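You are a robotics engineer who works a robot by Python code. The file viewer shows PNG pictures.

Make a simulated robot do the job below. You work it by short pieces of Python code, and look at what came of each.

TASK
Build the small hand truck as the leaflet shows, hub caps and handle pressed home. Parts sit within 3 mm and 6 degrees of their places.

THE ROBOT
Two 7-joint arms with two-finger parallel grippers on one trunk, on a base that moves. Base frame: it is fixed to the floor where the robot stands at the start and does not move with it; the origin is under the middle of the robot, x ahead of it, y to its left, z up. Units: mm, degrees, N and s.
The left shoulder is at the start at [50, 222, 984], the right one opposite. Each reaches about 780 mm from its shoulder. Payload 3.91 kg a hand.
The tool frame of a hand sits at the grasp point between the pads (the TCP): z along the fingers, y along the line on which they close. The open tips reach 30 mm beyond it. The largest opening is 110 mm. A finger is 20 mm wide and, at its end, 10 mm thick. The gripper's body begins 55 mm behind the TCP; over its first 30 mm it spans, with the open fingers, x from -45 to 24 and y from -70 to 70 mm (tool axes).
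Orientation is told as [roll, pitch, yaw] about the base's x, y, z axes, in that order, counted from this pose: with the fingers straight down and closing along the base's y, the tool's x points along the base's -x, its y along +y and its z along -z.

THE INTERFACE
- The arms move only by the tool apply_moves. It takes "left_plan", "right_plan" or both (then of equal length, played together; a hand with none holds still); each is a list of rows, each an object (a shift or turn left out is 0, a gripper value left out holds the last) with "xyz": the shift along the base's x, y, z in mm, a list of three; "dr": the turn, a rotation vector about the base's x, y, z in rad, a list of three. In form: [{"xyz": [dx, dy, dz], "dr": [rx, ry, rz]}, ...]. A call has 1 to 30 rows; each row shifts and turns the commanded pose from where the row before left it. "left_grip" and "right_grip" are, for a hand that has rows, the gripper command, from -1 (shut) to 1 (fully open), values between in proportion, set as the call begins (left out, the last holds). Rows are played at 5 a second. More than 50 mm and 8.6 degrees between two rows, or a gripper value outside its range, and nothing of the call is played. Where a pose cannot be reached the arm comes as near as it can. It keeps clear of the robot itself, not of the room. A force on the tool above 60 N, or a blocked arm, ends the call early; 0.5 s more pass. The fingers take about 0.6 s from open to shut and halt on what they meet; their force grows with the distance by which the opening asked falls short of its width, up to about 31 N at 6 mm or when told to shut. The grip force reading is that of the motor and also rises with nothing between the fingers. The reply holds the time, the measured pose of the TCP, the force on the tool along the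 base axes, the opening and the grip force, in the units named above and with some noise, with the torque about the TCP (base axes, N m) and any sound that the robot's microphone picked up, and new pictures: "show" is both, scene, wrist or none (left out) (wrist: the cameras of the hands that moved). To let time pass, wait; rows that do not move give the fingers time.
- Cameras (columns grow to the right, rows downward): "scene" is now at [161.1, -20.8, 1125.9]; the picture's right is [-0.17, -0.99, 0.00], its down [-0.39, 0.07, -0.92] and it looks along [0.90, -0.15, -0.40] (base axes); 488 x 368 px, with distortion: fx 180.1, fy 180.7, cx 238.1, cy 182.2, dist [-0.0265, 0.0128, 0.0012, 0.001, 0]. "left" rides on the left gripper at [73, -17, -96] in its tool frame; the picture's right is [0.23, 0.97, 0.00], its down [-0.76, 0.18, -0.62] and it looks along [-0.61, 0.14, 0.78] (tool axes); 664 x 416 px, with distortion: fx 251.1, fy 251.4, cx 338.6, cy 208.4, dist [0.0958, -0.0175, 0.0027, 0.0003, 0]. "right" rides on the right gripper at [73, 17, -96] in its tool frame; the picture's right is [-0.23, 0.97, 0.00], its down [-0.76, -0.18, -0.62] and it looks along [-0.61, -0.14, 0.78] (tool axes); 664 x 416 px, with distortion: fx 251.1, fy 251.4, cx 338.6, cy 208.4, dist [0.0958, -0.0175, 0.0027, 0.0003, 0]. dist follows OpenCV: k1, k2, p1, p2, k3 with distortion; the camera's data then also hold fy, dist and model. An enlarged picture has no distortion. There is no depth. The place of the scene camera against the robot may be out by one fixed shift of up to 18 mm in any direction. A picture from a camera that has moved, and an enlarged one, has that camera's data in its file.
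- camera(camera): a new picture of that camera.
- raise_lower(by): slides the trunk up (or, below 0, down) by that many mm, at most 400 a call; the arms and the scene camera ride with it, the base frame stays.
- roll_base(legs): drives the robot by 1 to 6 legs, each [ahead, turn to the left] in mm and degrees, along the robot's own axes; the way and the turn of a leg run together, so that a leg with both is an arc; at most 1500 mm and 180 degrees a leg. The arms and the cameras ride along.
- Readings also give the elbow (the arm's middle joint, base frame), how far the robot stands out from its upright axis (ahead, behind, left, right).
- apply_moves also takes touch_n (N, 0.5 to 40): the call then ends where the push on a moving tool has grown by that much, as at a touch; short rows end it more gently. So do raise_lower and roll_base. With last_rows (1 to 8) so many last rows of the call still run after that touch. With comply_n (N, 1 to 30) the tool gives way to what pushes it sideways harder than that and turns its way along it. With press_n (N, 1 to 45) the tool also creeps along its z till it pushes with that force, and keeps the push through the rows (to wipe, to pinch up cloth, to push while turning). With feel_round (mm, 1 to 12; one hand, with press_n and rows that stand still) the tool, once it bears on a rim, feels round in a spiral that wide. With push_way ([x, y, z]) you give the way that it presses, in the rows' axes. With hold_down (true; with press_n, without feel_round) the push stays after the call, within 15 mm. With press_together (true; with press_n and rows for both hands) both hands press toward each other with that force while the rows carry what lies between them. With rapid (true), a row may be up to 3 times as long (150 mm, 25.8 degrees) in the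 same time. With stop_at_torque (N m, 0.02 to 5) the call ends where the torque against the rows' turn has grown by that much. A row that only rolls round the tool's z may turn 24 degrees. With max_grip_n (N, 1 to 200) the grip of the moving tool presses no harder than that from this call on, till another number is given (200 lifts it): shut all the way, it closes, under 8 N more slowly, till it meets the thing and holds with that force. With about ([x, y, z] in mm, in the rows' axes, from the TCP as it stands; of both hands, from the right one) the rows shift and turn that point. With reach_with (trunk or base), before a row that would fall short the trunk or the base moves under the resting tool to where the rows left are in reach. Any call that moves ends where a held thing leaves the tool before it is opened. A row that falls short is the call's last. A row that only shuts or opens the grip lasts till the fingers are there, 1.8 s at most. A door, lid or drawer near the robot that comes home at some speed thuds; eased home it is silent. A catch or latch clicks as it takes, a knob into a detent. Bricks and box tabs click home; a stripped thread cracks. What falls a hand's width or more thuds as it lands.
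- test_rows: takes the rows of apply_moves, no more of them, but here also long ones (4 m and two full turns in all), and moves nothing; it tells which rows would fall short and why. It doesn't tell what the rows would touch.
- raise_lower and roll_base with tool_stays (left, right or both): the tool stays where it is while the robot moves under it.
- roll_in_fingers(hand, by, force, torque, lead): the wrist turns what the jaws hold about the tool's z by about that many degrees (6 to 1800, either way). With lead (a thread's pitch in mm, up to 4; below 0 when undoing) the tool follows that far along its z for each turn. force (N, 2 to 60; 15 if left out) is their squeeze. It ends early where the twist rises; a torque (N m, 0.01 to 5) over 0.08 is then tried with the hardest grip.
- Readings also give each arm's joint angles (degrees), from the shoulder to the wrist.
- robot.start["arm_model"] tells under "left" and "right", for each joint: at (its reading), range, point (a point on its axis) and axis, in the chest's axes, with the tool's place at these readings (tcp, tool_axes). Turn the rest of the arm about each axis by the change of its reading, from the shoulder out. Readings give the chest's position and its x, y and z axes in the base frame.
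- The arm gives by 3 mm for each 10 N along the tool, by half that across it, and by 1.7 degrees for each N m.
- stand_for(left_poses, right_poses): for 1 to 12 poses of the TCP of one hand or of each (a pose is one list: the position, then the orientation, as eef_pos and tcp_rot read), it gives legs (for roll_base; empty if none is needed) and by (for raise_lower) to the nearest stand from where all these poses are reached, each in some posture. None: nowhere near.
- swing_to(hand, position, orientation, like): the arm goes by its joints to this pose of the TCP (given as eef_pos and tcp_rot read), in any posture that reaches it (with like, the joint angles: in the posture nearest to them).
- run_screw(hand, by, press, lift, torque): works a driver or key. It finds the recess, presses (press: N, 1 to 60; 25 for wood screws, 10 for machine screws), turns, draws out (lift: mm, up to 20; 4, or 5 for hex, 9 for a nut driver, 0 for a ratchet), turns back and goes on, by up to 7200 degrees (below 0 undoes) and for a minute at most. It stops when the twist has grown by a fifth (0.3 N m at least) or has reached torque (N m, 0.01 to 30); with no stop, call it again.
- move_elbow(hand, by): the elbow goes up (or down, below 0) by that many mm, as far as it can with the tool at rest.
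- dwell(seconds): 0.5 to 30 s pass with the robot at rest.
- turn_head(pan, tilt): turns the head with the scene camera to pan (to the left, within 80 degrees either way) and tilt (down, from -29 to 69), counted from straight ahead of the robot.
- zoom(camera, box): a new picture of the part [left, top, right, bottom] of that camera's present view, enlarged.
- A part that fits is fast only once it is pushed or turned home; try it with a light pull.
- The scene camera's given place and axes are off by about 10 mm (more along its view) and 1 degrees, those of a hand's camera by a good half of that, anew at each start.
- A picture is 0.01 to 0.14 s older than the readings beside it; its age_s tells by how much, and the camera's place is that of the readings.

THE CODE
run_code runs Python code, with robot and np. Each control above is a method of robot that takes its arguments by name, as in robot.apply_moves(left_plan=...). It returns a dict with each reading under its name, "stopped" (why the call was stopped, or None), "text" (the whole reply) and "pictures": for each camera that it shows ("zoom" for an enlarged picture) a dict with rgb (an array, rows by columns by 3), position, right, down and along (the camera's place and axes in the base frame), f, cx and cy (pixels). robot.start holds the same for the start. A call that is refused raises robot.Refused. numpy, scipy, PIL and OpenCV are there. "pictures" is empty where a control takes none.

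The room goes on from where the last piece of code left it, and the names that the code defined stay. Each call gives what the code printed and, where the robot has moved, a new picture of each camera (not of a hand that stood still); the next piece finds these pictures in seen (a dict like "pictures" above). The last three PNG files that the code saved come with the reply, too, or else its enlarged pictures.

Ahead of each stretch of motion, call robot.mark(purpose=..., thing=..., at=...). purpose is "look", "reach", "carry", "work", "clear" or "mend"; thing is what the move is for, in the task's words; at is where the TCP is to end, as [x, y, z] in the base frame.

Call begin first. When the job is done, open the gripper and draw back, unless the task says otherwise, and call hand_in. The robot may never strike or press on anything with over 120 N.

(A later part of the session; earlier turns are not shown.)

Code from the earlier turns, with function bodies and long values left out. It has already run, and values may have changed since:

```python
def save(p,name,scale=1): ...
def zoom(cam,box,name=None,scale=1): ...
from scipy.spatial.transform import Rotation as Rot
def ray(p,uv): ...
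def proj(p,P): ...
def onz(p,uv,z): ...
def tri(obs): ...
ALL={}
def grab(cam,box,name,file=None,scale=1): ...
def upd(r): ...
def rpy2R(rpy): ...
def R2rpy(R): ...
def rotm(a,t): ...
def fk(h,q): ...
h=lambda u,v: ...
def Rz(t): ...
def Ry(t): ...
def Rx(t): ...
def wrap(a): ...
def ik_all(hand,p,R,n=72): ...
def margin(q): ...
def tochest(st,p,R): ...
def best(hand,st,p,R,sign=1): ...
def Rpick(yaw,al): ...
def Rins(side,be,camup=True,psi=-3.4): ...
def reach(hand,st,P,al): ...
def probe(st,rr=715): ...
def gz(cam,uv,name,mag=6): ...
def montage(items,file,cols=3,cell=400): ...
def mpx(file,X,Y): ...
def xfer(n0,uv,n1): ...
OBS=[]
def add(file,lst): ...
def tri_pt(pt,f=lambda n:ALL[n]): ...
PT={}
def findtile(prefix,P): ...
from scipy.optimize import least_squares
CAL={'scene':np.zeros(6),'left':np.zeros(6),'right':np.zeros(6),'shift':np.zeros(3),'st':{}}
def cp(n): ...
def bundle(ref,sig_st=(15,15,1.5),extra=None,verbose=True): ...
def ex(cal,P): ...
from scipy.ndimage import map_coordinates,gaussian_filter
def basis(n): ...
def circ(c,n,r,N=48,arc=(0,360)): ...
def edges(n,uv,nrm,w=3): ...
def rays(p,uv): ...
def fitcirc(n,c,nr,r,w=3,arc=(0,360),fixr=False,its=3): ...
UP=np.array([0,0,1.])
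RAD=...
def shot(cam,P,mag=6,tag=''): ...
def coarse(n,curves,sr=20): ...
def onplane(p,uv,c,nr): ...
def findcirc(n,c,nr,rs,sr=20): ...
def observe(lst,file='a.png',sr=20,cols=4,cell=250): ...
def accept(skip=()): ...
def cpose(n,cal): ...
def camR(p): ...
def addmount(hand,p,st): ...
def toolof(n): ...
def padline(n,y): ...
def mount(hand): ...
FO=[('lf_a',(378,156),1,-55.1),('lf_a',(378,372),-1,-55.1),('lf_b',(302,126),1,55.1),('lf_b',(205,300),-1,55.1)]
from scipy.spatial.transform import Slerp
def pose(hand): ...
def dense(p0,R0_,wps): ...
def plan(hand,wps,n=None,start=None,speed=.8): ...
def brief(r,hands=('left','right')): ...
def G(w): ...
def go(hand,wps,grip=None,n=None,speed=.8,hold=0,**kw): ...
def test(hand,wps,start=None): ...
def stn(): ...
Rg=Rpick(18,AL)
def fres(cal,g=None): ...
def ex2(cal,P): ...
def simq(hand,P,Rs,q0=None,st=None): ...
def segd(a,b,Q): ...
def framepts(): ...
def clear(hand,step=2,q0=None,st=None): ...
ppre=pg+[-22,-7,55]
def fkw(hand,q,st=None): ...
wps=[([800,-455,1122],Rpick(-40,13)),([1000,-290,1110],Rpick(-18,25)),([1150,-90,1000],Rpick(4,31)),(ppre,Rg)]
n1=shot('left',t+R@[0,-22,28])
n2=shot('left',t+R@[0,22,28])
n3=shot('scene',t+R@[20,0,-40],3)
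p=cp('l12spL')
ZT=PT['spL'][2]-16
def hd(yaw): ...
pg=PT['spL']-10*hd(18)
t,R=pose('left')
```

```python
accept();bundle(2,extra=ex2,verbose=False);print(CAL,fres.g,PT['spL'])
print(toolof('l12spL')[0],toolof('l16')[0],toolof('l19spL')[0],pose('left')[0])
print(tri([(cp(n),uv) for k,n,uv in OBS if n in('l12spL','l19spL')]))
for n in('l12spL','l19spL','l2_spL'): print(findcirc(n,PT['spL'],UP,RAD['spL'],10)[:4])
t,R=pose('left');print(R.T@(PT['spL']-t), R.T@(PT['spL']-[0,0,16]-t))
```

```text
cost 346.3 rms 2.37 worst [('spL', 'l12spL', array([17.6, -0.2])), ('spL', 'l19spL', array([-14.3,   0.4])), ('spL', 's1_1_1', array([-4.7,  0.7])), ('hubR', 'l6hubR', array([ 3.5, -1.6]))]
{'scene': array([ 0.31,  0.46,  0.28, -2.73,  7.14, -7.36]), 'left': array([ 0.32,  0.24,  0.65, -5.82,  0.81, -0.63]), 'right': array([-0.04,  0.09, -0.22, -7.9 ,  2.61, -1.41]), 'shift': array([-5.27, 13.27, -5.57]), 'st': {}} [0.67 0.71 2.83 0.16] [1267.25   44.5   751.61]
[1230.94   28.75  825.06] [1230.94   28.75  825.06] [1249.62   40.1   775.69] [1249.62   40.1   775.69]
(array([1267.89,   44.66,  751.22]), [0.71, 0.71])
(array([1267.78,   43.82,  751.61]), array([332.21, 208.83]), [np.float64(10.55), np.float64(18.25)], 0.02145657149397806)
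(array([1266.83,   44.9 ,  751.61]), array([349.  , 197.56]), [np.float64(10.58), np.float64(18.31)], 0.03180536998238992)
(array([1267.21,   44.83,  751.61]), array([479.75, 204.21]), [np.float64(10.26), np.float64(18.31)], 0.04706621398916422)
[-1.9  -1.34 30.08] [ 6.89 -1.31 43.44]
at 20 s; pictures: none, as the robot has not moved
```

```python
def key(n): p=ALL[n];return (p['cam'],)+tuple(np.round(p['position'],1))
def cpose(n,cal):
    p=ALL[n];c=cal[p['cam']];R=camR(p)
    o=p['position']+R@c[3:];R=R@Rot.from_rotvec(np.radians(c[:3])).as_matrix()
    if p['cam']=='scene': o=o+cal['shift']
    s=cal['st'].get(key(n))
    if s is not None: o=o+s[:3];R=Rot.from_rotvec(np.radians(s[3:])).as_matrix()@R
    return o,R
def bundle(extra=None,verbose=False):
    names=sorted({o[0] for o in OBS if sum(x[0]==o[0] for x in OBS)>1}); ob=[o for o in OBS if o[0] in names]
    pics=sorted({o[1] for o in ob}); sts=sorted({key(n) for n in pics});rep={key(n):n for n in pics};kk={n:key(n) for n in pics}
    for k in names:
        if k not in PT: PT[k]=tri_pt(k,cp)[0]
    def unpack(x):
        cal={'scene':x[:6],'left':x[6:12],'right':x[12:18],'shift':x[18:21],'st':{s:x[21+6*i:27+6*i] for i,s in enumerate(sts)}}
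        return cal,dict(zip(names,x[21+6*len(sts):].reshape(-1,3)))
    sig=np.array([.7,.7,.7,6,6,10]+[.4,.4,.4,3.5,3.5,6]*2+[8,8,8]+sum([[.15]*3+[.02]*3 if s[0]=='scene' else [.7]*3+[.12]*3 for s in sts],[]))
    def res(x):
        cal,P=unpack(x);cs={k:cpose(n,cal) for k,n in rep.items()};out=[]
        for pt,n,uv in ob:
            o,R=cs[kk[n]];c=(P[pt]-o)@R;p=ALL[n];w=1.5 if pt.startswith('ax') else .4
            out+=[(p['f']*c[0]/c[2]+p['cx']-uv[0])/w,(p.get('fy',p['f'])*c[1]/c[2]+p['cy']-uv[1])/.4]
        out=np.concatenate([out,x[:len(sig)]/sig])
        return np.concatenate([out,extra(cal,P)]) if extra else out
    x0=np.concatenate([CAL['scene'],CAL['left'],CAL['right'],CAL['shift']]+[np.zeros(6) for s in sts]+[PT[k] for k in names])
    s=least_squares(res,x0,x_scale='jac',max_nfev=12);cal,P=unpack(s.x);CAL.update(cal);bundle.st=cal['st'];CAL['st']={};PT.update(P)
    e=s.fun[:2*len(ob)].reshape(-1,2);print('cost',round(s.cost,1),'rms',e.std().round(2),'worst',[(ob[i][0],ob[i][1],e[i].round(1)) for i in np.argsort(-np.abs(e).max(1))[:3]]);print(CAL,fres.g)
    if verbose:
        for k,v in cal['st'].items(): print(rep[k],v)
        print(P)
bundle(ex2,True)
def bysize(n,c,nr,rs,sr=20,which=-1):
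    "3D centre of a circle of known size from one picture"
    c,uv,ds,e,E=findcirc(n,c,nr,rs,sr);o=cp(n)['position'];c=o+(c-o)*2*rs[which]/ds[which]
    c,uv,ds,e,E=findcirc(n,c,nr,rs,2);c=o+(c-o)*2*rs[which]/ds[which];bysize.E=E;return c,ds,e
c,ds,e=bysize('l19spL',PT['spL'],UP,(5.2,9.0));print(c,ds,e,R.T@(c-t))
pg=c-10*hd(18);pg[2]=c[2]-16+34.7;print(pg-t)
r=go('left',[(pg,R)],n=2)
n=shot('left',c);c,ds,e=bysize(n,c,UP,(5.2,9.0),40);t,R=pose('left');print(c,ds,e,R.T@(c-t),(c-t)@hd(18),t[2]-c[2]+16)
if abs((R.T@(c-t))[1])<2 and 7<(c-t)@hd(18)<13 and t[2]-c[2]+16<37.5:
    r=upd(robot.apply_moves(left_plan=[{'xyz':[0,0,0]}],left_grip=-1,max_grip_n=22));brief(r,['left'])
```

```text
cost 21.4 rms 0.38 worst [('axR', 's2_axR', array([-1. ,  0.9])), ('spL', 's0_1_0', array([0.1, 0.9])), ('w1', 's2_wash', array([-0.1,  0.9]))]
{'scene': array([ 0.29,  0.51,  0.24, -3.28,  7.91, -6.89]), 'left': array([ 0.19,  0.1 ,  0.57, -5.11,  0.75, -2.27]), 'right': array([ 0.01, -0.07,  0.01, -8.16,  3.33, -5.22]), 'shift': array([-5.53, 12.91, -3.07]), 'st': {}} [1.92 0.73 0.71 0.16]
l2_wash [-0.14  0.02  0.4  -0.02  0.02  0.02]
l8spR [ 0.26 -0.03 -0.17  0.05 -0.05 -0.05]
l12spL [-0.45  0.28 -0.36  0.    0.05  0.04]
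l19spL [ 0.45 -0.61  0.24 -0.01 -0.03 -0.05]
r0_cap [ 0.    0.33  0.01  0.07 -0.    0.07]
r9hubR [-0.09 -0.09 -0.09 -0.02  0.04 -0.02]
s1_3_1 [-0.01 -0.01 -0.    0.01 -0.   -0.01]
s0_3_1 [-0.02 -0.03 -0.01 -0.    0.01 -0.  ]
s2_wash [ 0.03  0.02  0.06 -0.   -0.   -0.  ]
s15postL [-0.    0.05  0.    0.   -0.01  0.  ]
s5postR [ 0.01 -0.02 -0.06 -0.01  0.    0.  ]
{'axL': array([ 902.58, -159.73,  790.79]), 'axR': array([ 877.45, -516.57,  790.89]), 'barF': array([1026.7 ,   25.04,  762.74]), 'barN': array([807.09,  40.09, 762.7 ]), 'capR': array([ 634.56, -236.46,  752.33]), 'hubB': array([1033.08, -329.74,  765.77]), 'hubR': array([ 789.24, -624.48,  765.78]), 'postL': array([ 851.95, -225.49, 1042.01]), 'postR': array([ 836.97, -444.48, 1041.92]), 'spL': array([1263.42,   42.55,  754.02]), 'spR': array([ 901.51, -697.37,  753.97]), 'w1': array([1107.35, -154.11,  755.63]), 'w2': array([1098.23, -195.99,  753.36])}
[1263.06   43.37  753.62] [np.float64(10.4), np.float64(18.0)] 0.03053667184926301 [ 0.61 -1.1  26.01]
[ 3.93  0.18 -3.37]
t 20.4 stopped None ["left joints allow a turn about the tool's z of: [10.0, -330.0]"] base [389.9, -226.1, -55.2] chest z 982.0
  left [1254.56   42.24  770.65] [ -0.11 -33.22  18.52] F [-1.5, -0.5, 0.0] T [0.02, 0.0, 0.0] w 43.6 gf 0.0 q [100.5, 83.1, -127.1, 29.2, -78.1, 47.0, -157.5] elb [873.6, -16.9, 980.8]
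  err [ 1.    1.96 -1.68] [-0.05  0.11  0.1 ]
[1263.66   43.83  752.  ] [np.float64(10.4), np.float64(18.0)] 0.023737431297421452 [ 2.58 -1.34 20.61] 9.146427971189164 34.653355113948805
t 21.6 stopped None ["left joints allow a turn about the tool's z of: [10.0, -330.0]"] base [389.9, -226.1, -55.2] chest z 982.0
  left [1254.34   40.4   770.66] [ -0.09 -33.17  18.48] F [0.0, 1.0, 0.5] T [0.03, 0.01, 0.01] w 17.1 gf 20.5 q [100.8, 83.2, -127.1, 29.6, -78.7, 47.0, -157.1] elb [872.2, -19.3, 979.9]
at 22 s; pictures: scene, left, 208_zoom.png
```

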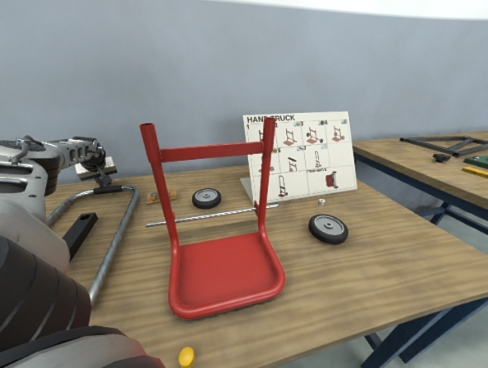

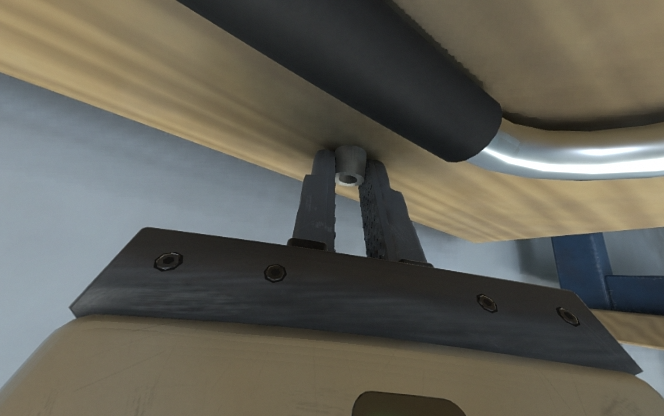

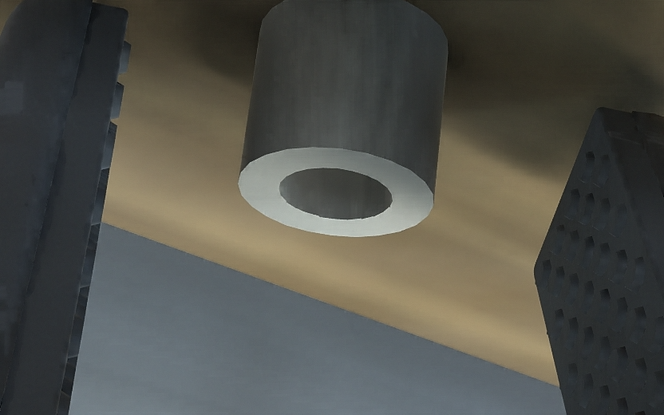

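```python
t,R=pose('left');n=shot('left',t+R@[5,0,25],5);save(ALL[n],'a.png',1.5);print(n)
n2=shot('scene',t+R@[0,0,25]);save(ALL[n2],'b.png',1.5)
```

```text
l21
at 22 s; pictures: a.png, b.png
```

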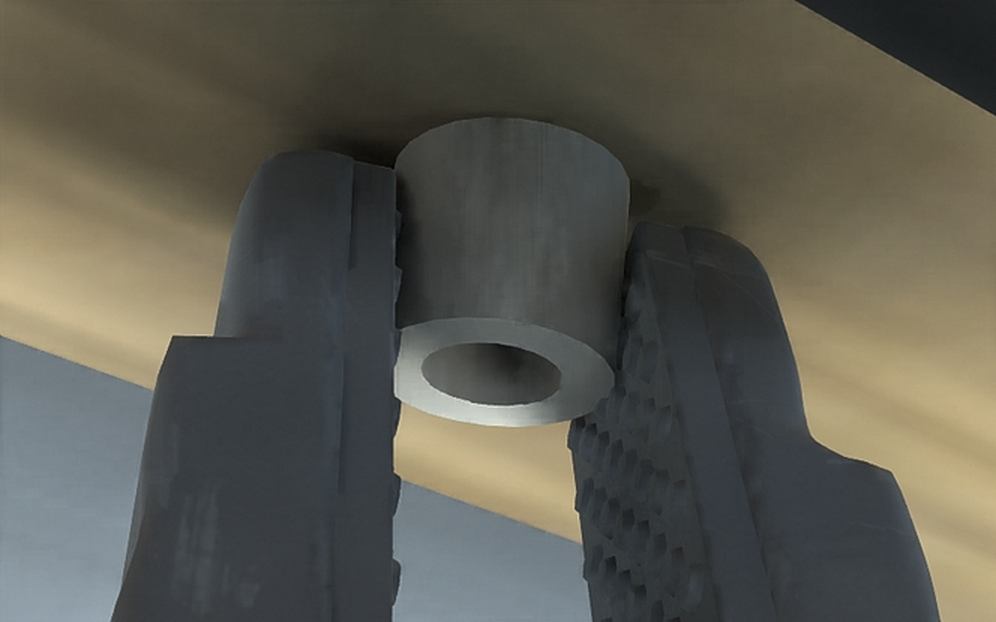

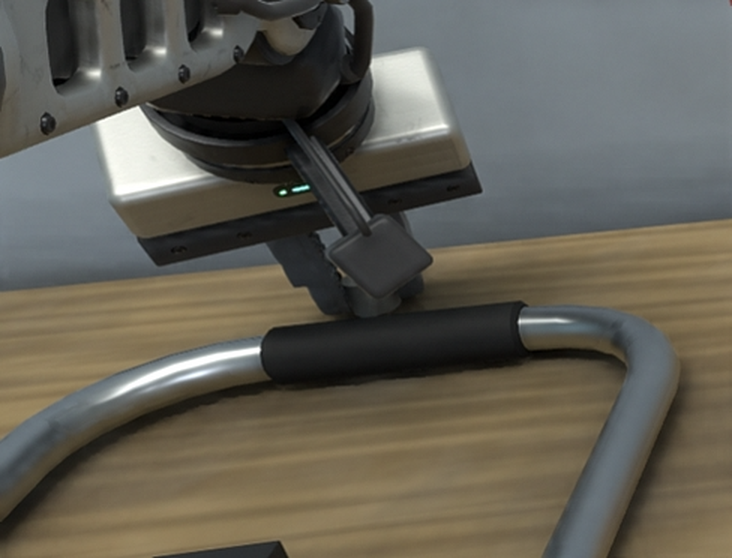

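```python
def cylcurves(p,c,a,spec):
    "c: centre of rear face, a: axis (rear -> front). spec items: ('c',s,r,arc) circle / ('s',s0,s1,r,sides) silhouette. arc angles from the side facing the camera"
    a=a/np.linalg.norm(a);d=p['position']-c;d=d-a*(d@a);D=np.linalg.norm(d);e1=d/D;e2=np.cross(a,e1);out=[]
    for s in spec:
        if s[0]=='c':
            t=np.radians(np.linspace(s[3][0],s[3][1],max(8,int((s[3][1]-s[3][0])/7))))[:,None];out.append(c+a*s[1]+s[2]*(e1*np.cos(t)+e2*np.sin(t)))
        else:
            th=np.arccos(min(1,s[3]/D))
            for sg in s[4]: out.append(c+a*np.linspace(s[1],s[2],20)[:,None]+s[3]*(e1*np.cos(th)+sg*e2*np.sin(th)))
    return out
def pin(p,P):
    C=(P-p['position'])@camR(p);return np.stack([p['f']*C[:,0]/C[:,2]+p['cx'],p.get('fy',p['f'])*C[:,1]/C[:,2]+p['cy']],1)
def fitmodel(views,x0,sig,ws=(8,4,2.5)):
    "views: list of (picture name, fn(p,x)->list of 3D curves)"
    x0=np.array(x0,float);x=x0.copy();ps=[cp(n) for n,_ in views]
    for w in ws:
        D=[]
        for (n,fn),p in zip(views,ps):
            cs=[pin(p,c) for c in fn(p,x)];uv=np.vstack(cs);t=np.vstack([np.gradient(c,axis=0) for c in cs]);t/=np.linalg.norm(t,axis=1)[:,None];nr=t[:,::-1]*[1,-1]
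            E,ok=edges(n,uv,nr,w);D.append((E,ok,nr))
        def res(x): return np.concatenate([(((pin(p,np.vstack(fn(p,x)))-E)*nr).sum(1))[ok] for (n,fn),p,(E,ok,nr) in zip(views,ps,D)]+[(x-x0)/np.array(sig)*.5])
        s=least_squares(res,x,loss='cauchy',f_scale=max(.5,w/4));x=s.x
    fitmodel.items=[]
    for (n,fn),p in zip(views,ps):
        uv=pin(p,np.vstack(fn(p,x)));m=(uv.min(0)+uv.max(0))/2;fitmodel.items.append((n,m,np.abs(uv-m).max()*1.25,uv))
    return x,float(np.median(np.abs(s.fun)))
def inhand(n,c0,al0,spec,ws=(10,5,2.5),sig=(3,3,3,5,2)):
    t,R=toolof(n)
    ax=lambda x:Rx(x[4])@np.array([np.sin(np.radians(x[3])),0,np.cos(np.radians(x[3]))])
    x,e=fitmodel([(n,lambda p,x:cylcurves(p,t+R@x[:3],R@ax(x),spec))],list(c0)+[al0,0],sig,ws);print('in hand',x,e);return x[:3],ax(x)
SP=[('c',0,5.2,(0,360)),('c',0,9,(-60,60)),('c',0,9,(120,240)),('c',16,9,(-70,70))]
cH,aH=inhand('l21',[2.6,0,20.6],33,SP);it=fitmodel.items
AX=(PT['axR']-PT['axL']);AX[2]=0;AX/=np.linalg.norm(AX);PSI=np.degrees(np.arctan2(AX[1],AX[0]))+90;print(AX,PSI)
n=shot('scene',PT['axL']+AX*30);montage(it+[(n,(244,186),130)],'a.png',2,560)
Ri=Rins('left',33,True,PSI);pi_=PT['axL']-AX*12-Ri@(cH+16*aH)
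print(pi_,best('left',stn(),pi_,Ri))
def mix(Ra,Rb,t): return Slerp([0,1],Rot.from_matrix([Ra,Rb]))(t).as_matrix()
wps=[(t+[-12,-4,55],R),([1080,-20,880],mix(R,Ri,.5)),(pi_-AX*25+[10,0,22],mix(R,Ri,.95)),(pi_,Ri)]
test('left',wps+[(pi_+AX*72,Ri)]);clear('left')
```

```text
in hand [ 2.21 -0.12 20.18 33.29  0.71] 0.11285144419403127
[-0.07 -1.    0.  ] -4.028664510450895
[ 905.54 -113.7   799.84] [-45.92  32.05  75.92 108.21 -66.74  93.43 -67.1 ]
22 every row is in reach
0 [1254.   40.  771.] [ 101.   83. -127.   29.  -78.   47. -157.] elb [873. -19. 979.] up/fore/wr 179 208 383 hand 325 e 0.0
2 [1243.   37.  824.] [ 123.   91. -121.   41. -106.   61. -152.] elb [856.  12. 980.] up/fore/wr 200 238 372 hand 314 e 0.0
4 [1215.   27.  848.] [ 129.   92. -115.   42. -109.   76. -148.] elb [853.  16. 980.] up/fore/wr 203 242 372 hand 299 e 0.0
6 [1178.   15.  865.] [ 134.   96. -108.   49. -112.   90. -140.] elb [845.  28. 970.] up/fore/wr 211 253 365 hand 279 e 0.0
8 [1134.   -0.  875.] [ 138.  101. -102.   58. -110.  102. -129.] elb [833.  42. 952.] up/fore/wr 220 266 354 hand 258 e 0.0
10 [1091.  -16.  880.] [ 141.  107.  -99.   66. -105.  111. -116.] elb [818.  54. 929.] up/fore/wr 228 276 328 hand 229 e 0.0
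12 [1048.  -31.  877.] [ 141.  113.  -96.   75.  -96.  115. -102.] elb [798.  66. 903.] up/fore/wr 238 287 300 hand 202 e 2.1
14 [1001.  -45.  866.] [139. 123. -94.  86. -85. 115. -88.] elb [764.  81. 872.] up/fore/wr 250 298 272 hand 180 e 0.4
16 [956. -62. 848.] [142. 133. -95.  95. -79. 114. -75.] elb [726.  81. 831.] up/fore/wr 258 299 244 hand 155 e 0.0
18 [919. -87. 824.] [145. 144. -97. 104. -74. 110. -66.] elb [685.  69. 791.] up/fore/wr 262 291 215 hand 115 e 0.0
20 [ 902. -145.  800.] [ 143.  147. -107.  113.  -73.   96.  -61.] elb [669.  69. 785.] up/fore/wr 263 242 157 hand 52 e 10.7
22 [ 900. -186.  800.] [ 143.  147. -113.  117.  -74.   89.  -57.] elb [667.  70. 786.] up/fore/wr 263 207 119 hand 12 e 0.8
at 22 s; pictures: scene, a.png
```

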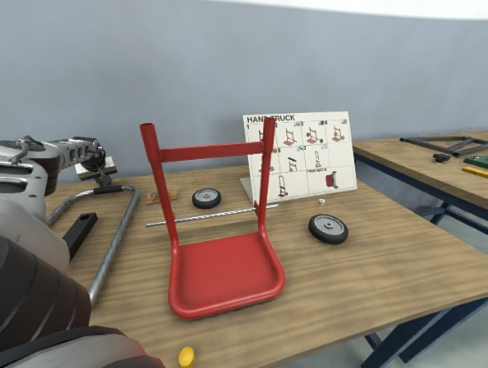

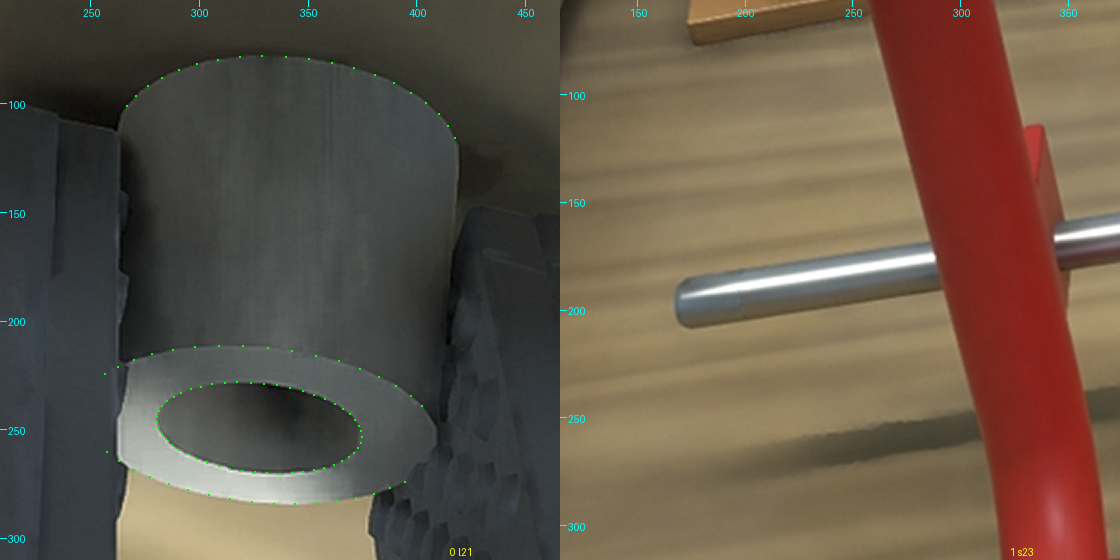

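```python
robot.mark(purpose='carry',thing='left spacer',at=[float(x) for x in pi_+AX*68])
r=go('left',[(t+[-12,-4,55],R),([1030,-30,875],mix(R,Ri,.4))])
r=upd(robot.roll_base(legs=[[0,51]],tool_stays='left'));brief(r)
r=upd(robot.turn_head(pan=-8,tilt=36));print(r['head pan, tilt'])
```

```text
t 24.3 stopped None ["left joints allow a turn about the tool's z of: [60.0, -280.0]"] base [389.9, -226.1, -55.2] chest z 982.6
  left [1029.52  -26.32  875.13] [-13.8    2.08  43.95] F [-0.9, 0.1, -1.1] T [0.0, -0.01, -0.03] w 17.1 gf 20.3 q [114.0, 117.9, -84.8, 91.8, -94.5, 104.2, -107.8] elb [760.8, 104.6, 936.1]
  err [-0.48  3.68  0.13] [ 0.04 -0.05 -0.13]
t 32.2 stopped None [] base [393.4, -229.3, -4.6] chest z 982.3
  left [1032.98  -35.59  875.39] [-13.67   2.02  43.1 ] F [0.4, 0.9, -0.1] T [-0.01, -0.03, 0.0] w 17.1 gf 20.7 q [100.4, 29.2, -95.9, 47.0, -75.5, 83.9, -114.3] elb [734.6, 91.5, 1032.7]
  right [ 683.17 -510.42 1051.03] [ 0.05 -0.04 -4.84] F [-0.5, 0.4, 0.4] T [-0.01, 0.0, -0.01] w 110.0 gf 0.1 q [-8.4, 131.8, 41.6, 109.7, -41.0, 97.9, -137.6] elb [453.4, -670.9, 1189.3]
[-8.0, 36.1]
at 34 s; pictures: scene, right, left
```

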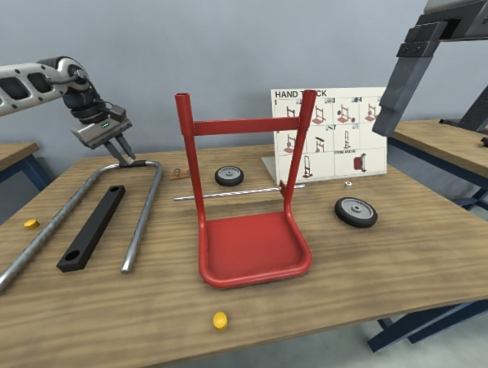

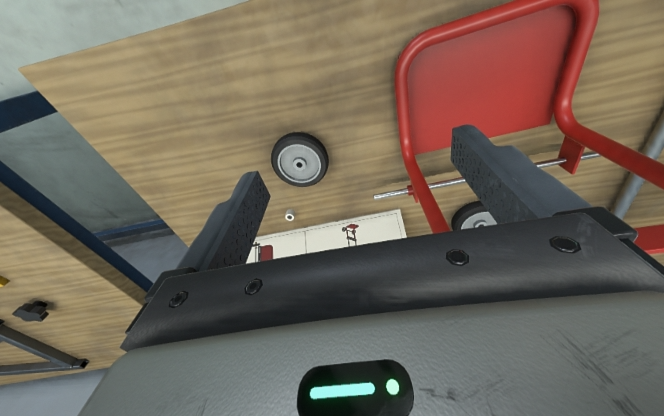

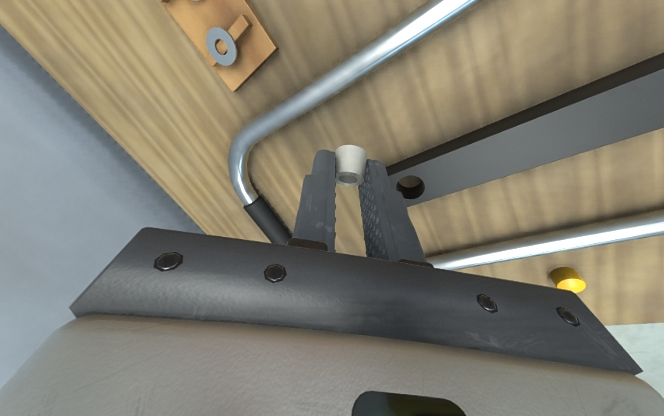

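```python
grab('scene',None,'s4');PT['capL']=onz(cp('s4'),(30,221),PT['capR'][2])
observe([('scene',k) for k in('hubR','hubB','spR','capR','postR','postL','barN','barF','w1','capL')]+[('left',k) for k in('w1','barF','capL')]+[('right',k) for k in('hubR','spR')],cols=5,cell=220)
nL=shot('scene',PT['axL']+AX*35);nR=shot('scene',PT['axR']-AX*35);nr=shot('right',PT['axR']-AX*35);print(nL,nR,nr)
def axpts(n): return proj(cp(n),[PT['axL']+AX*s for s in range(0,80,10)]+[PT['axR']-AX*s for s in range(0,80,10)])
montage([(nL,(244,186),110,axpts(nL)),(nR,(244,186),110,axpts(nR)),(nr,(332,208),160,axpts(nr)),('s0_1_1',(450,130),60,axpts('s0_1_1'))],'b.png',2,560)
```

```text
0 s24hubR [-0.14  0.08  0.  ] [np.float64(10.27), np.float64(21.98)] 0.05
1 s25hubB [-0.1   0.06  0.  ] [np.float64(10.18), np.float64(21.91)] 0.07
2 s26spR [-0.32  0.29  0.  ] [np.float64(10.03), np.float64(18.13)] 0.03
3 s27capR [0.09 0.12 0.  ] [np.float64(20.95)] 0.02
4 s28postR [ 0.44 -0.17  0.  ] [np.float64(19.58)] 0.13
5 s29postL [-0.26 -0.03  0.  ] [np.float64(19.26)] 0.05
6 s30barN [-0.12 -0.24  0.  ] [np.float64(24.62)] 0.08
7 s31barF [-0.27 -0.28  0.  ] [np.float64(24.46)] 0.11
8 s32w1 [ 0.25 -0.1   0.  ] [np.float64(10.43), np.float64(24.84)] 0.06
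9 s33capL [-5.8  -3.41  0.  ] [np.float64(21.0)] 0.02
10 l34w1 [ 0.5  -1.77  0.  ] [np.float64(10.66), np.float64(25.0)] 0.02
11 l35barF [-0.04 -1.21  0.  ] [np.float64(25.45)] 0.05
12 l36capL [-3.58 -2.51  0.  ] [np.float64(21.44)] 0.03
13 r37hubR [ 1.14 -0.72  0.  ] [np.float64(10.43), np.float64(21.98)] 0.03
14 r38spR [ 1.1  -0.55  0.  ] [np.float64(10.32), np.float64(18.03)] 0.04
s39 s40 r41
at 34 s; pictures: a.png, b.png
```

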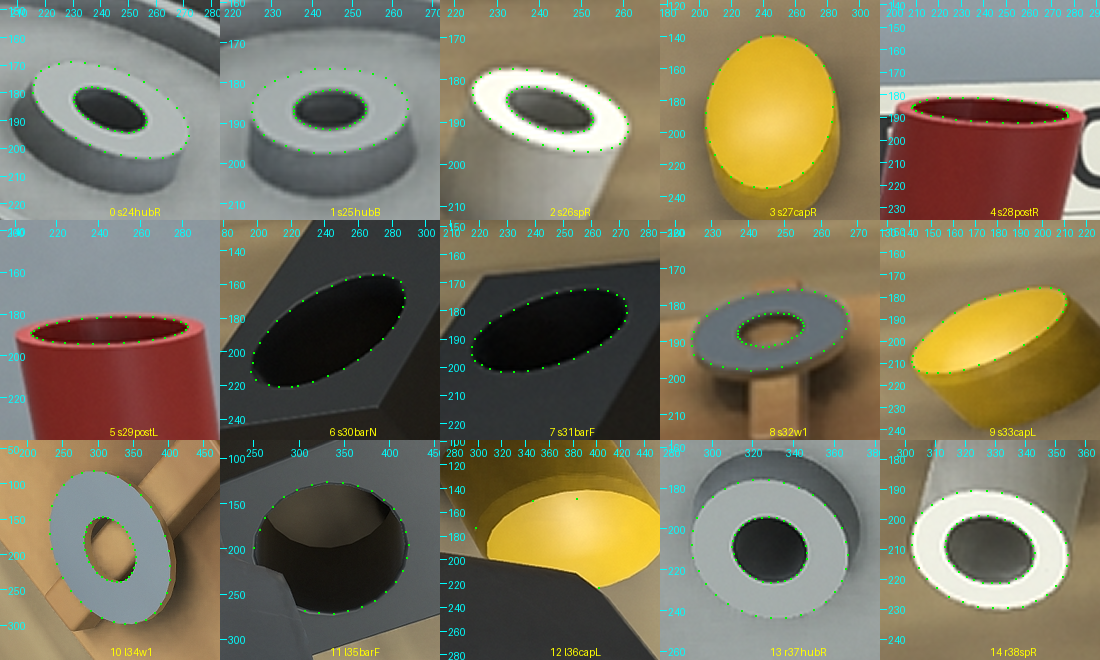

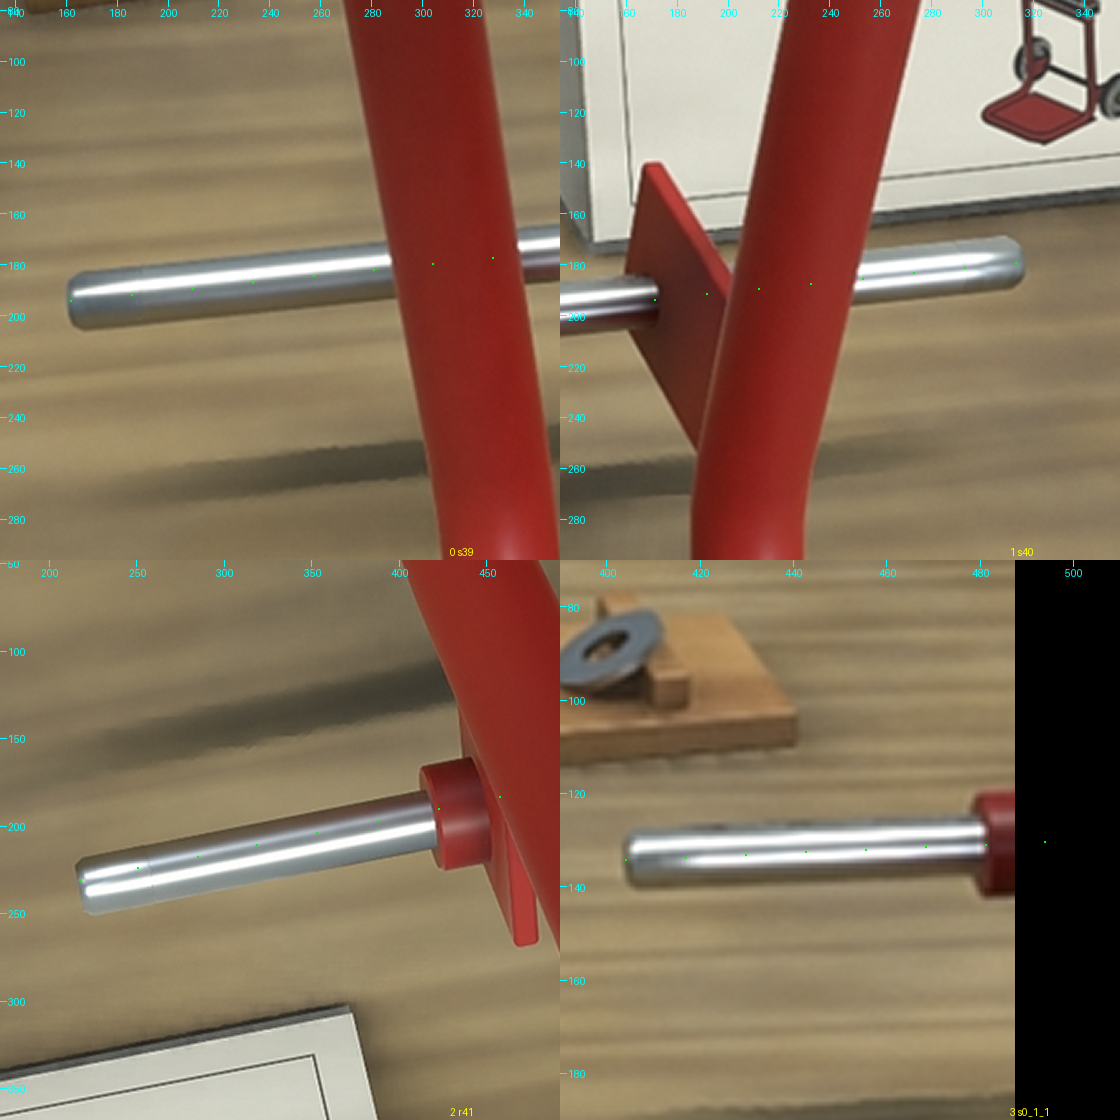

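```python
accept(skip=(12,));bundle(ex2)
PT['capL']=findcirc('s33capL',PT['capL'],UP,RAD['capL'])[0]
AX=(PT['axR']-PT['axL']);AX[2]=0;AX/=np.linalg.norm(AX);PSI=np.degrees(np.arctan2(AX[1],AX[0]))+90;print(PSI,PT['axL'],PT['axR'],PT['capL'],PT['spR'])
t,R=pose('left');n=shot('left',t+R@[5,0,25],5);cH,aH=inhand(n,cH,33.3,SP)
def Rfit(hand,aH):
    a=AX if hand=='left' else -AX;Ri=Rins(hand,np.degrees(np.arctan2(aH[0],aH[2])),True,PSI);v=Ri@aH
    return Rot.from_rotvec(.5*np.cross(v,a)).as_matrix()@Ri
Ri=Rfit('left',aH);pi_=PT['axL']-AX*10-Ri@(cH+16*aH)
wps=[(pi_-AX*30+[22,0,20],mix(R,Ri,.88)),(pi_,Ri)]
test('left',wps+[(pi_+AX*70,Ri)]);clear('left')
```

```text
cost 25.1 rms 0.38 worst [('axR', 's2_axR', array([-1. ,  0.8])), ('postR', 's2_postR', array([ 0.4, -0.9])), ('capR', 's0_2_2', array([0.3, 0.9]))]
{'scene': array([ 0.29,  0.49,  0.23, -3.17,  8.12, -6.93]), 'left': array([ 0.2 ,  0.14,  0.58, -5.36,  1.43, -2.08]), 'right': array([ 0.02, -0.08,  0.02, -8.  ,  4.  , -5.29]), 'shift': array([-4.96, 12.44, -2.3 ]), 'st': {}} [1.3  0.76 0.43 0.17]
-4.022241597216777 [ 903.01 -160.07  791.38] [ 877.92 -516.89  791.48] [943.73 197.33 752.33] [ 901.85 -697.47  754.6 ]
in hand [ 1.61 -0.15 19.96 33.32  0.5 ] 0.11847576096627974
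14 every row is in reach
0 [1033.  -36.  875.] [ 100.   29.  -96.   47.  -75.   84. -114.] elb [ 734.   91. 1029.] up/fore/wr 339 265 267 hand 167 e 0.0
2 [1024.  -37.  874.] [  99.   30.  -94.   44.  -71.   86. -111.] elb [ 734.   95. 1022.] up/fore/wr 342 278 270 hand 172 e 0.0
4 [1007.  -43.  866.] [  96.   33.  -91.   47.  -64.   87. -104.] elb [ 729.  111. 1010.] up/fore/wr 358 294 266 hand 172 e 0.0
6 [984. -54. 854.] [ 92.  38. -88.  55. -58.  84. -95.] elb [717. 136. 992.] up/fore/wr 381 306 255 hand 166 e 0.0
8 [957. -69. 838.] [ 87.  44. -86.  65. -52.  78. -87.] elb [700. 162. 972.] up/fore/wr 403 309 238 hand 149 e 0.0
10 [926. -89. 818.] [ 81.  50. -84.  75. -45.  69. -80.] elb [680. 184. 951.] up/fore/wr 421 299 215 hand 114 e 0.0
12 [ 902. -147.  801.] [ 77.  49. -85.  84. -45.  57. -74.] elb [682. 180. 936.] up/fore/wr 419 245 155 hand 50 e 0.0
14 [ 901. -186.  801.] [ 78.  44. -86.  84. -47.  53. -70.] elb [696. 161. 935.] up/fore/wr 404 207 119 hand 11 e 0.0
at 34 s; pictures: scene, 271_zoom.png
```

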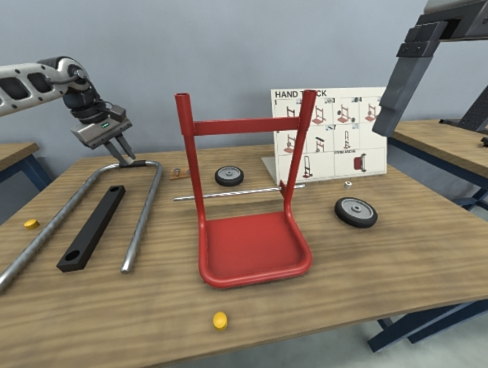

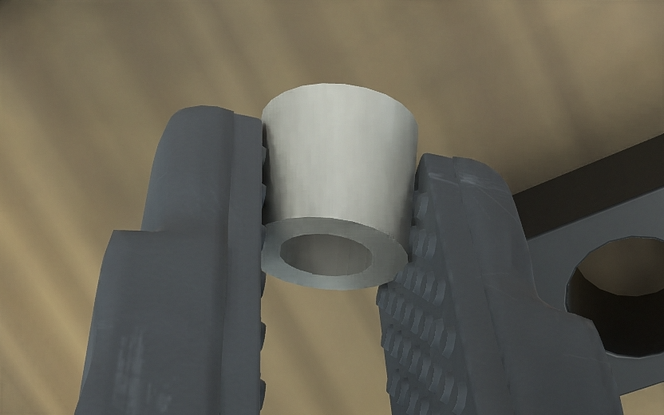

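```python
r=go('left',wps,hold=1)
t,R=pose('left');nw=shot('left',PT['axL'],3);ns=shot('scene',PT['axL']);print(nw,ns)
def ov(n,c,a,spec): p=cp(n);return pin(p,np.vstack(cylcurves(p,c,a,spec)))
AXS=[('s',2,50,4.6,(1,-1))]
montage([(nw,(332,208),208,np.vstack([ov(nw,PT['axL'],AX,AXS),ov(nw,t+R@cH,R@aH,SP)])),(ns,(244,186),100,np.vstack([ov(ns,PT['axL'],AX,AXS),ov(ns,t+R@cH,R@aH,[('s',0,16,9,(1,-1)),('c',16,9,(-90,90))])]))],'a.png',2,600)
```

```text
t 36.9 stopped None ["left joints allow a turn about the tool's z of: [100.0, -280.0]"] base [393.4, -229.3, -4.6] chest z 982.3
  left [ 903.57 -115.98  800.71] [-0.13 56.34 85.65] F [1.0, 0.0, -0.3] T [0.01, -0.05, 0.01] w 17.1 gf 20.0 q [75.4, 51.7, -82.5, 82.5, -44.2, 61.4, -76.2] elb [671.0, 191.0, 935.0]
  err [-2.35  0.61 -0.29] [ 0.33 -0.1  -0.01]
l43 s44
at 37 s; pictures: scene, left, a.png
```

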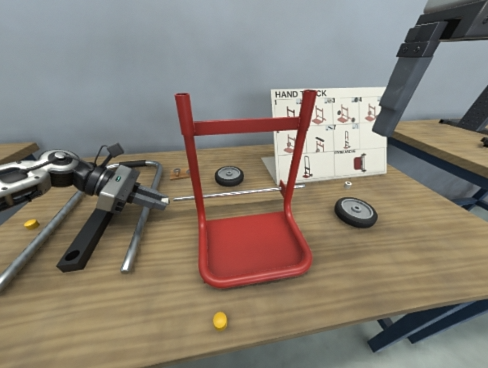

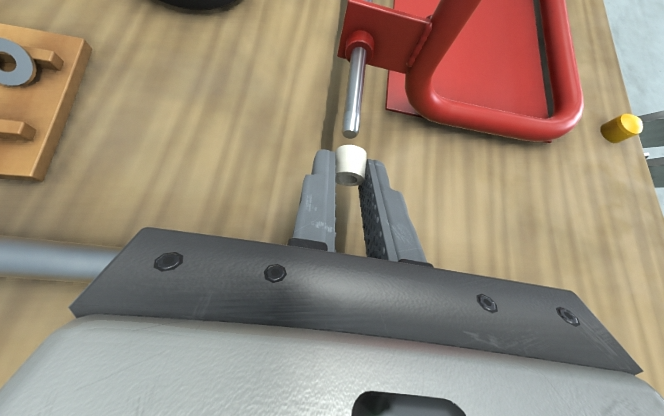

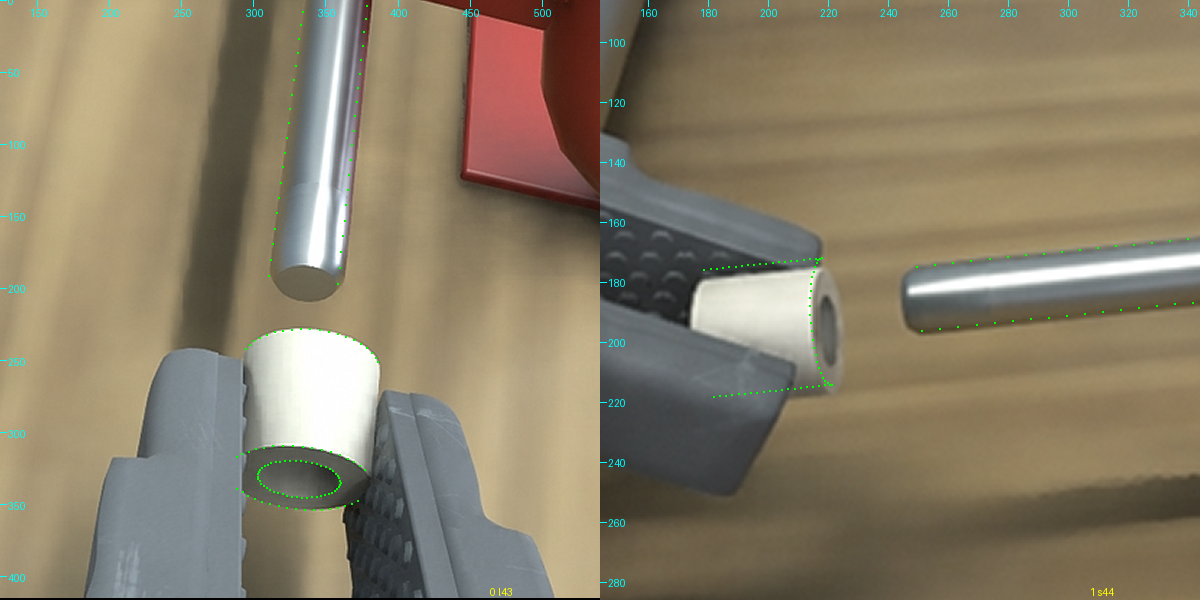

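```python
FX=np.cross(UP,AX)  # frame's forward axis
def e2of(p,A,a): e=np.cross(a,p['position']-A);return e/np.linalg.norm(e)
def fitaxle(n,A,a,rng):
    e2=e2of(cp(n),A,a)
    x,e=fitmodel([(n,lambda p,x:cylcurves(p,A+e2*x[0],a+e2*np.radians(x[1]),[('s',r0,r1,x[2],(1,-1)) for r0,r1 in rng]))],[0,0,4.7],[5,.5,.1],ws=(9,4,2.5) if n[0]=='s' else (14,6,3));return x,e,e2
def fitpart(n,c,ap,A,a,spec,sr=8):
    p=cp(n);e2=e2of(p,A,a);d,_=coarse(n,[pin(p,q) for q in cylcurves(p,c,ap,spec)],sr);J=(pin(p,np.array([c+e2,c+a]))-pin(p,c[None])).T
    x,e=fitmodel([(n,lambda p,x:cylcurves(p,c+e2*x[0]+a*x[1],ap,spec))],np.linalg.solve(J,d),[5,5],ws=(3,2));return x,e
def lineup(hand,cH,aH,L,specw,specs,rngw=((14,50),),rngs=((2,45),),magw=3,file='a.png'):
    A,a=(PT['axL'],AX) if hand=='left' else (PT['axR'],-AX);t,R=pose(hand);c=t+R@cH;ap=R@aH;P=c+L*ap
    M=[];m=[];items=[]
    for cam,spec,rng,mag in((hand,specw,rngw,magw),('scene',specs,rngs,6)):
        n=shot(cam,A+a*5,mag);xa,ea,e2=fitaxle(n,A,a,rng);ua=fitmodel.items[0][3];xp,ep=fitpart(n,c,ap,A,a,spec);uv=np.vstack([ua,fitmodel.items[0][3]])
        mid=(uv.min(0)+uv.max(0))/2;items.append((n,mid,np.abs(uv-mid).max()*1.15,uv));M.append([e2@FX,e2[2]]);m.append(e2@(P-A)+xp[0]-xa[0]);print(n,'axle',xa,round(ea,2),'part',xp,round(ep,2))
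    off=np.linalg.solve(M,m);gap=(A-P)@a-xp[1];print('offset fwd,up',off,'by readings',np.array([(P-A)@FX,(P-A)[2]]),'gap',round(gap,1),'tilt fwd,up',np.degrees([ap@FX,ap[2]]));montage(items,file,2,560)
    return off[0]*FX+off[1]*UP,gap
SPs=[('s',1,15,9,(1,-1)),('c',16,9,(100,260)),('c',16,5.2,(0,360))]
off,gap=lineup('left',cH,aH,16,SP,SPs)
```

```text
l45 axle [-3.19  5.87  3.28] 1.57 part [-0.05  0.04] 0.19
s46 axle [ 1.49 -0.12  3.83] 0.12 part [ 1.38 -0.12] 0.17
offset fwd,up [-5.17  1.96] by readings [-2.38 -0.49] gap 10.6 tilt fwd,up [ 0.2  -0.34]
at 37 s; pictures: a.png
```

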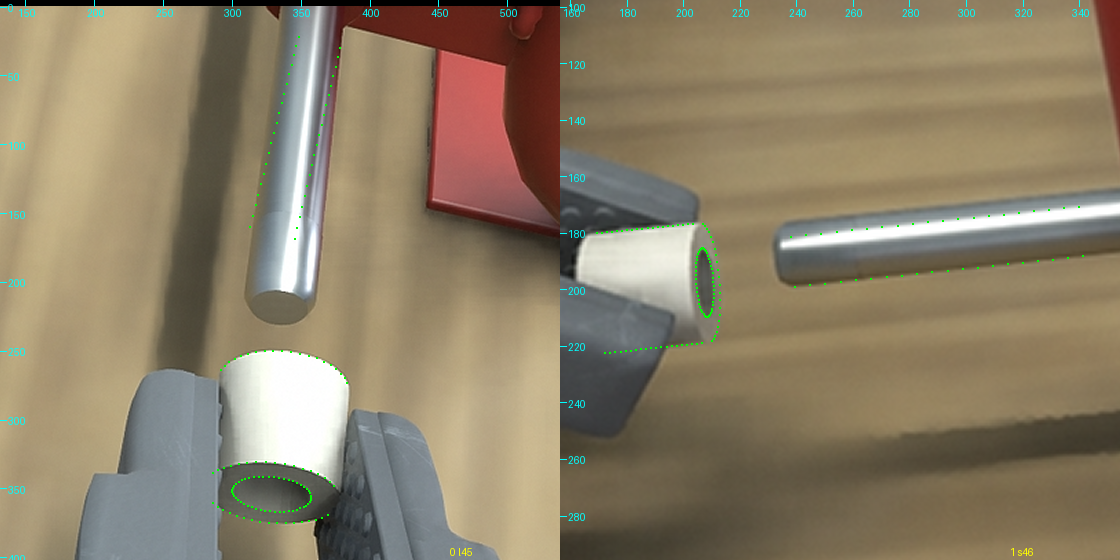

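```python
def chroma(n):
    m=n+'_c'
    if m not in ALL:
        p=dict(ALL[n]);x=p['rgb'].astype(np.float32);c=(x[...,0]-x[...,2])/(x[...,0]+x[...,2]+20)*300;p['rgb']=np.repeat(np.clip(c+100,0,255)[...,None],3,2).astype(np.uint8);p['g']=np.repeat(gaussian_filter(c,.8)[...,None],3,2);ALL[m]=p
    return m
def fitaxle(n,A,a,rng):
    p=cp(n);e2=e2of(p,A,a);fn=lambda p,x:cylcurves(p,A+e2*x[0],a+e2*np.radians(x[1]),[('s',r0,r1,x[2],(1,-1)) for r0,r1 in rng])
    g=ALL[chroma(n)]['g'][...,0]
    def val(d,r_): uv=pin(p,np.vstack(fn(p,[d,0,r_])));return np.clip(map_coordinates(g,[uv[:,1],uv[:,0]],order=1,mode='nearest'),0,60).mean()
    d=max(np.arange(-4,4,.1),key=lambda d:val(d,5.3)-val(d,4.2))
    x,e=fitmodel([(chroma(n),fn)],[d,0,4.75],[5,.1,.02],ws=(3,2));fitmodel.items=[(n,)+fitmodel.items[0][1:]];return x,e,e2
off,gap=lineup('left',cH,aH,16,SP,SPs,rngw=((3,40),))
```

```text
l47 axle [ 0.56 -0.55  4.67] 0.11 part [-0.05  0.04] 0.17
s48 axle [-0.13 -0.01  4.44] 0.02 part [ 1.36 -0.12] 0.16
offset fwd,up [-2.1  -2.66] by readings [-2.38 -0.49] gap 10.6 tilt fwd,up [ 0.2  -0.34]
at 37 s; pictures: a.png
```

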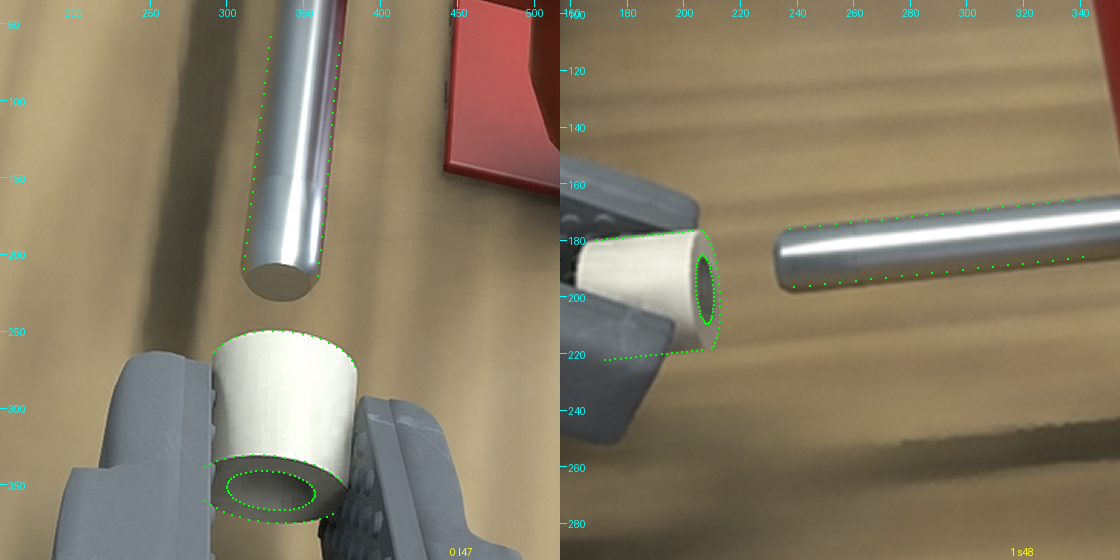

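```python
def rowsof(d,n,dr=None):
    return [{'xyz':[float(x) for x in np.array(d)/n],'dr':[float(x) for x in (np.zeros(3) if dr is None else np.array(dr)/n)]} for _ in range(n)]
STILL=[{'xyz':[0,0,0]}]
def mv(hand,rows,grip=None,**kw):
    a={hand+'_plan':rows}
    if grip is not None: a[hand+'_grip']=G(grip)
    r=upd(robot.apply_moves(**a,**kw));brief(r,(hand,));return r
r=mv('left',rowsof(-off+AX*(gap-2.5),2)+STILL)
off,gap=lineup('left',cH,aH,16,SP,SPs,rngw=((3,40),))
```

```text
t 37.7 stopped None ["left joints allow a turn about the tool's z of: [100.0, -280.0]"] base [393.4, -229.3, -4.6] chest z 982.3
  left [ 906.07 -124.55  803.93] [-0.19 56.38 85.52] F [0.0, 0.0, -0.3] T [0.0, 0.0, 0.0] w 17.1 gf 20.5 q [75.8, 50.5, -82.5, 82.3, -44.7, 60.9, -75.2] elb [676.1, 186.1, 937.0]
l49 axle [ 0.9  -0.14  4.3 ] 0.26 part [-0.05  0.03] 0.18
s50 axle [0.11 0.11 4.75] 0.12 part [ 2.06 -0.79] 0.11
offset fwd,up [ 1.12 -0.14] by readings [0.68 2.76] gap 2.9 tilt fwd,up [ 0.11 -0.29]
at 38 s; pictures: scene, left, a.png
```

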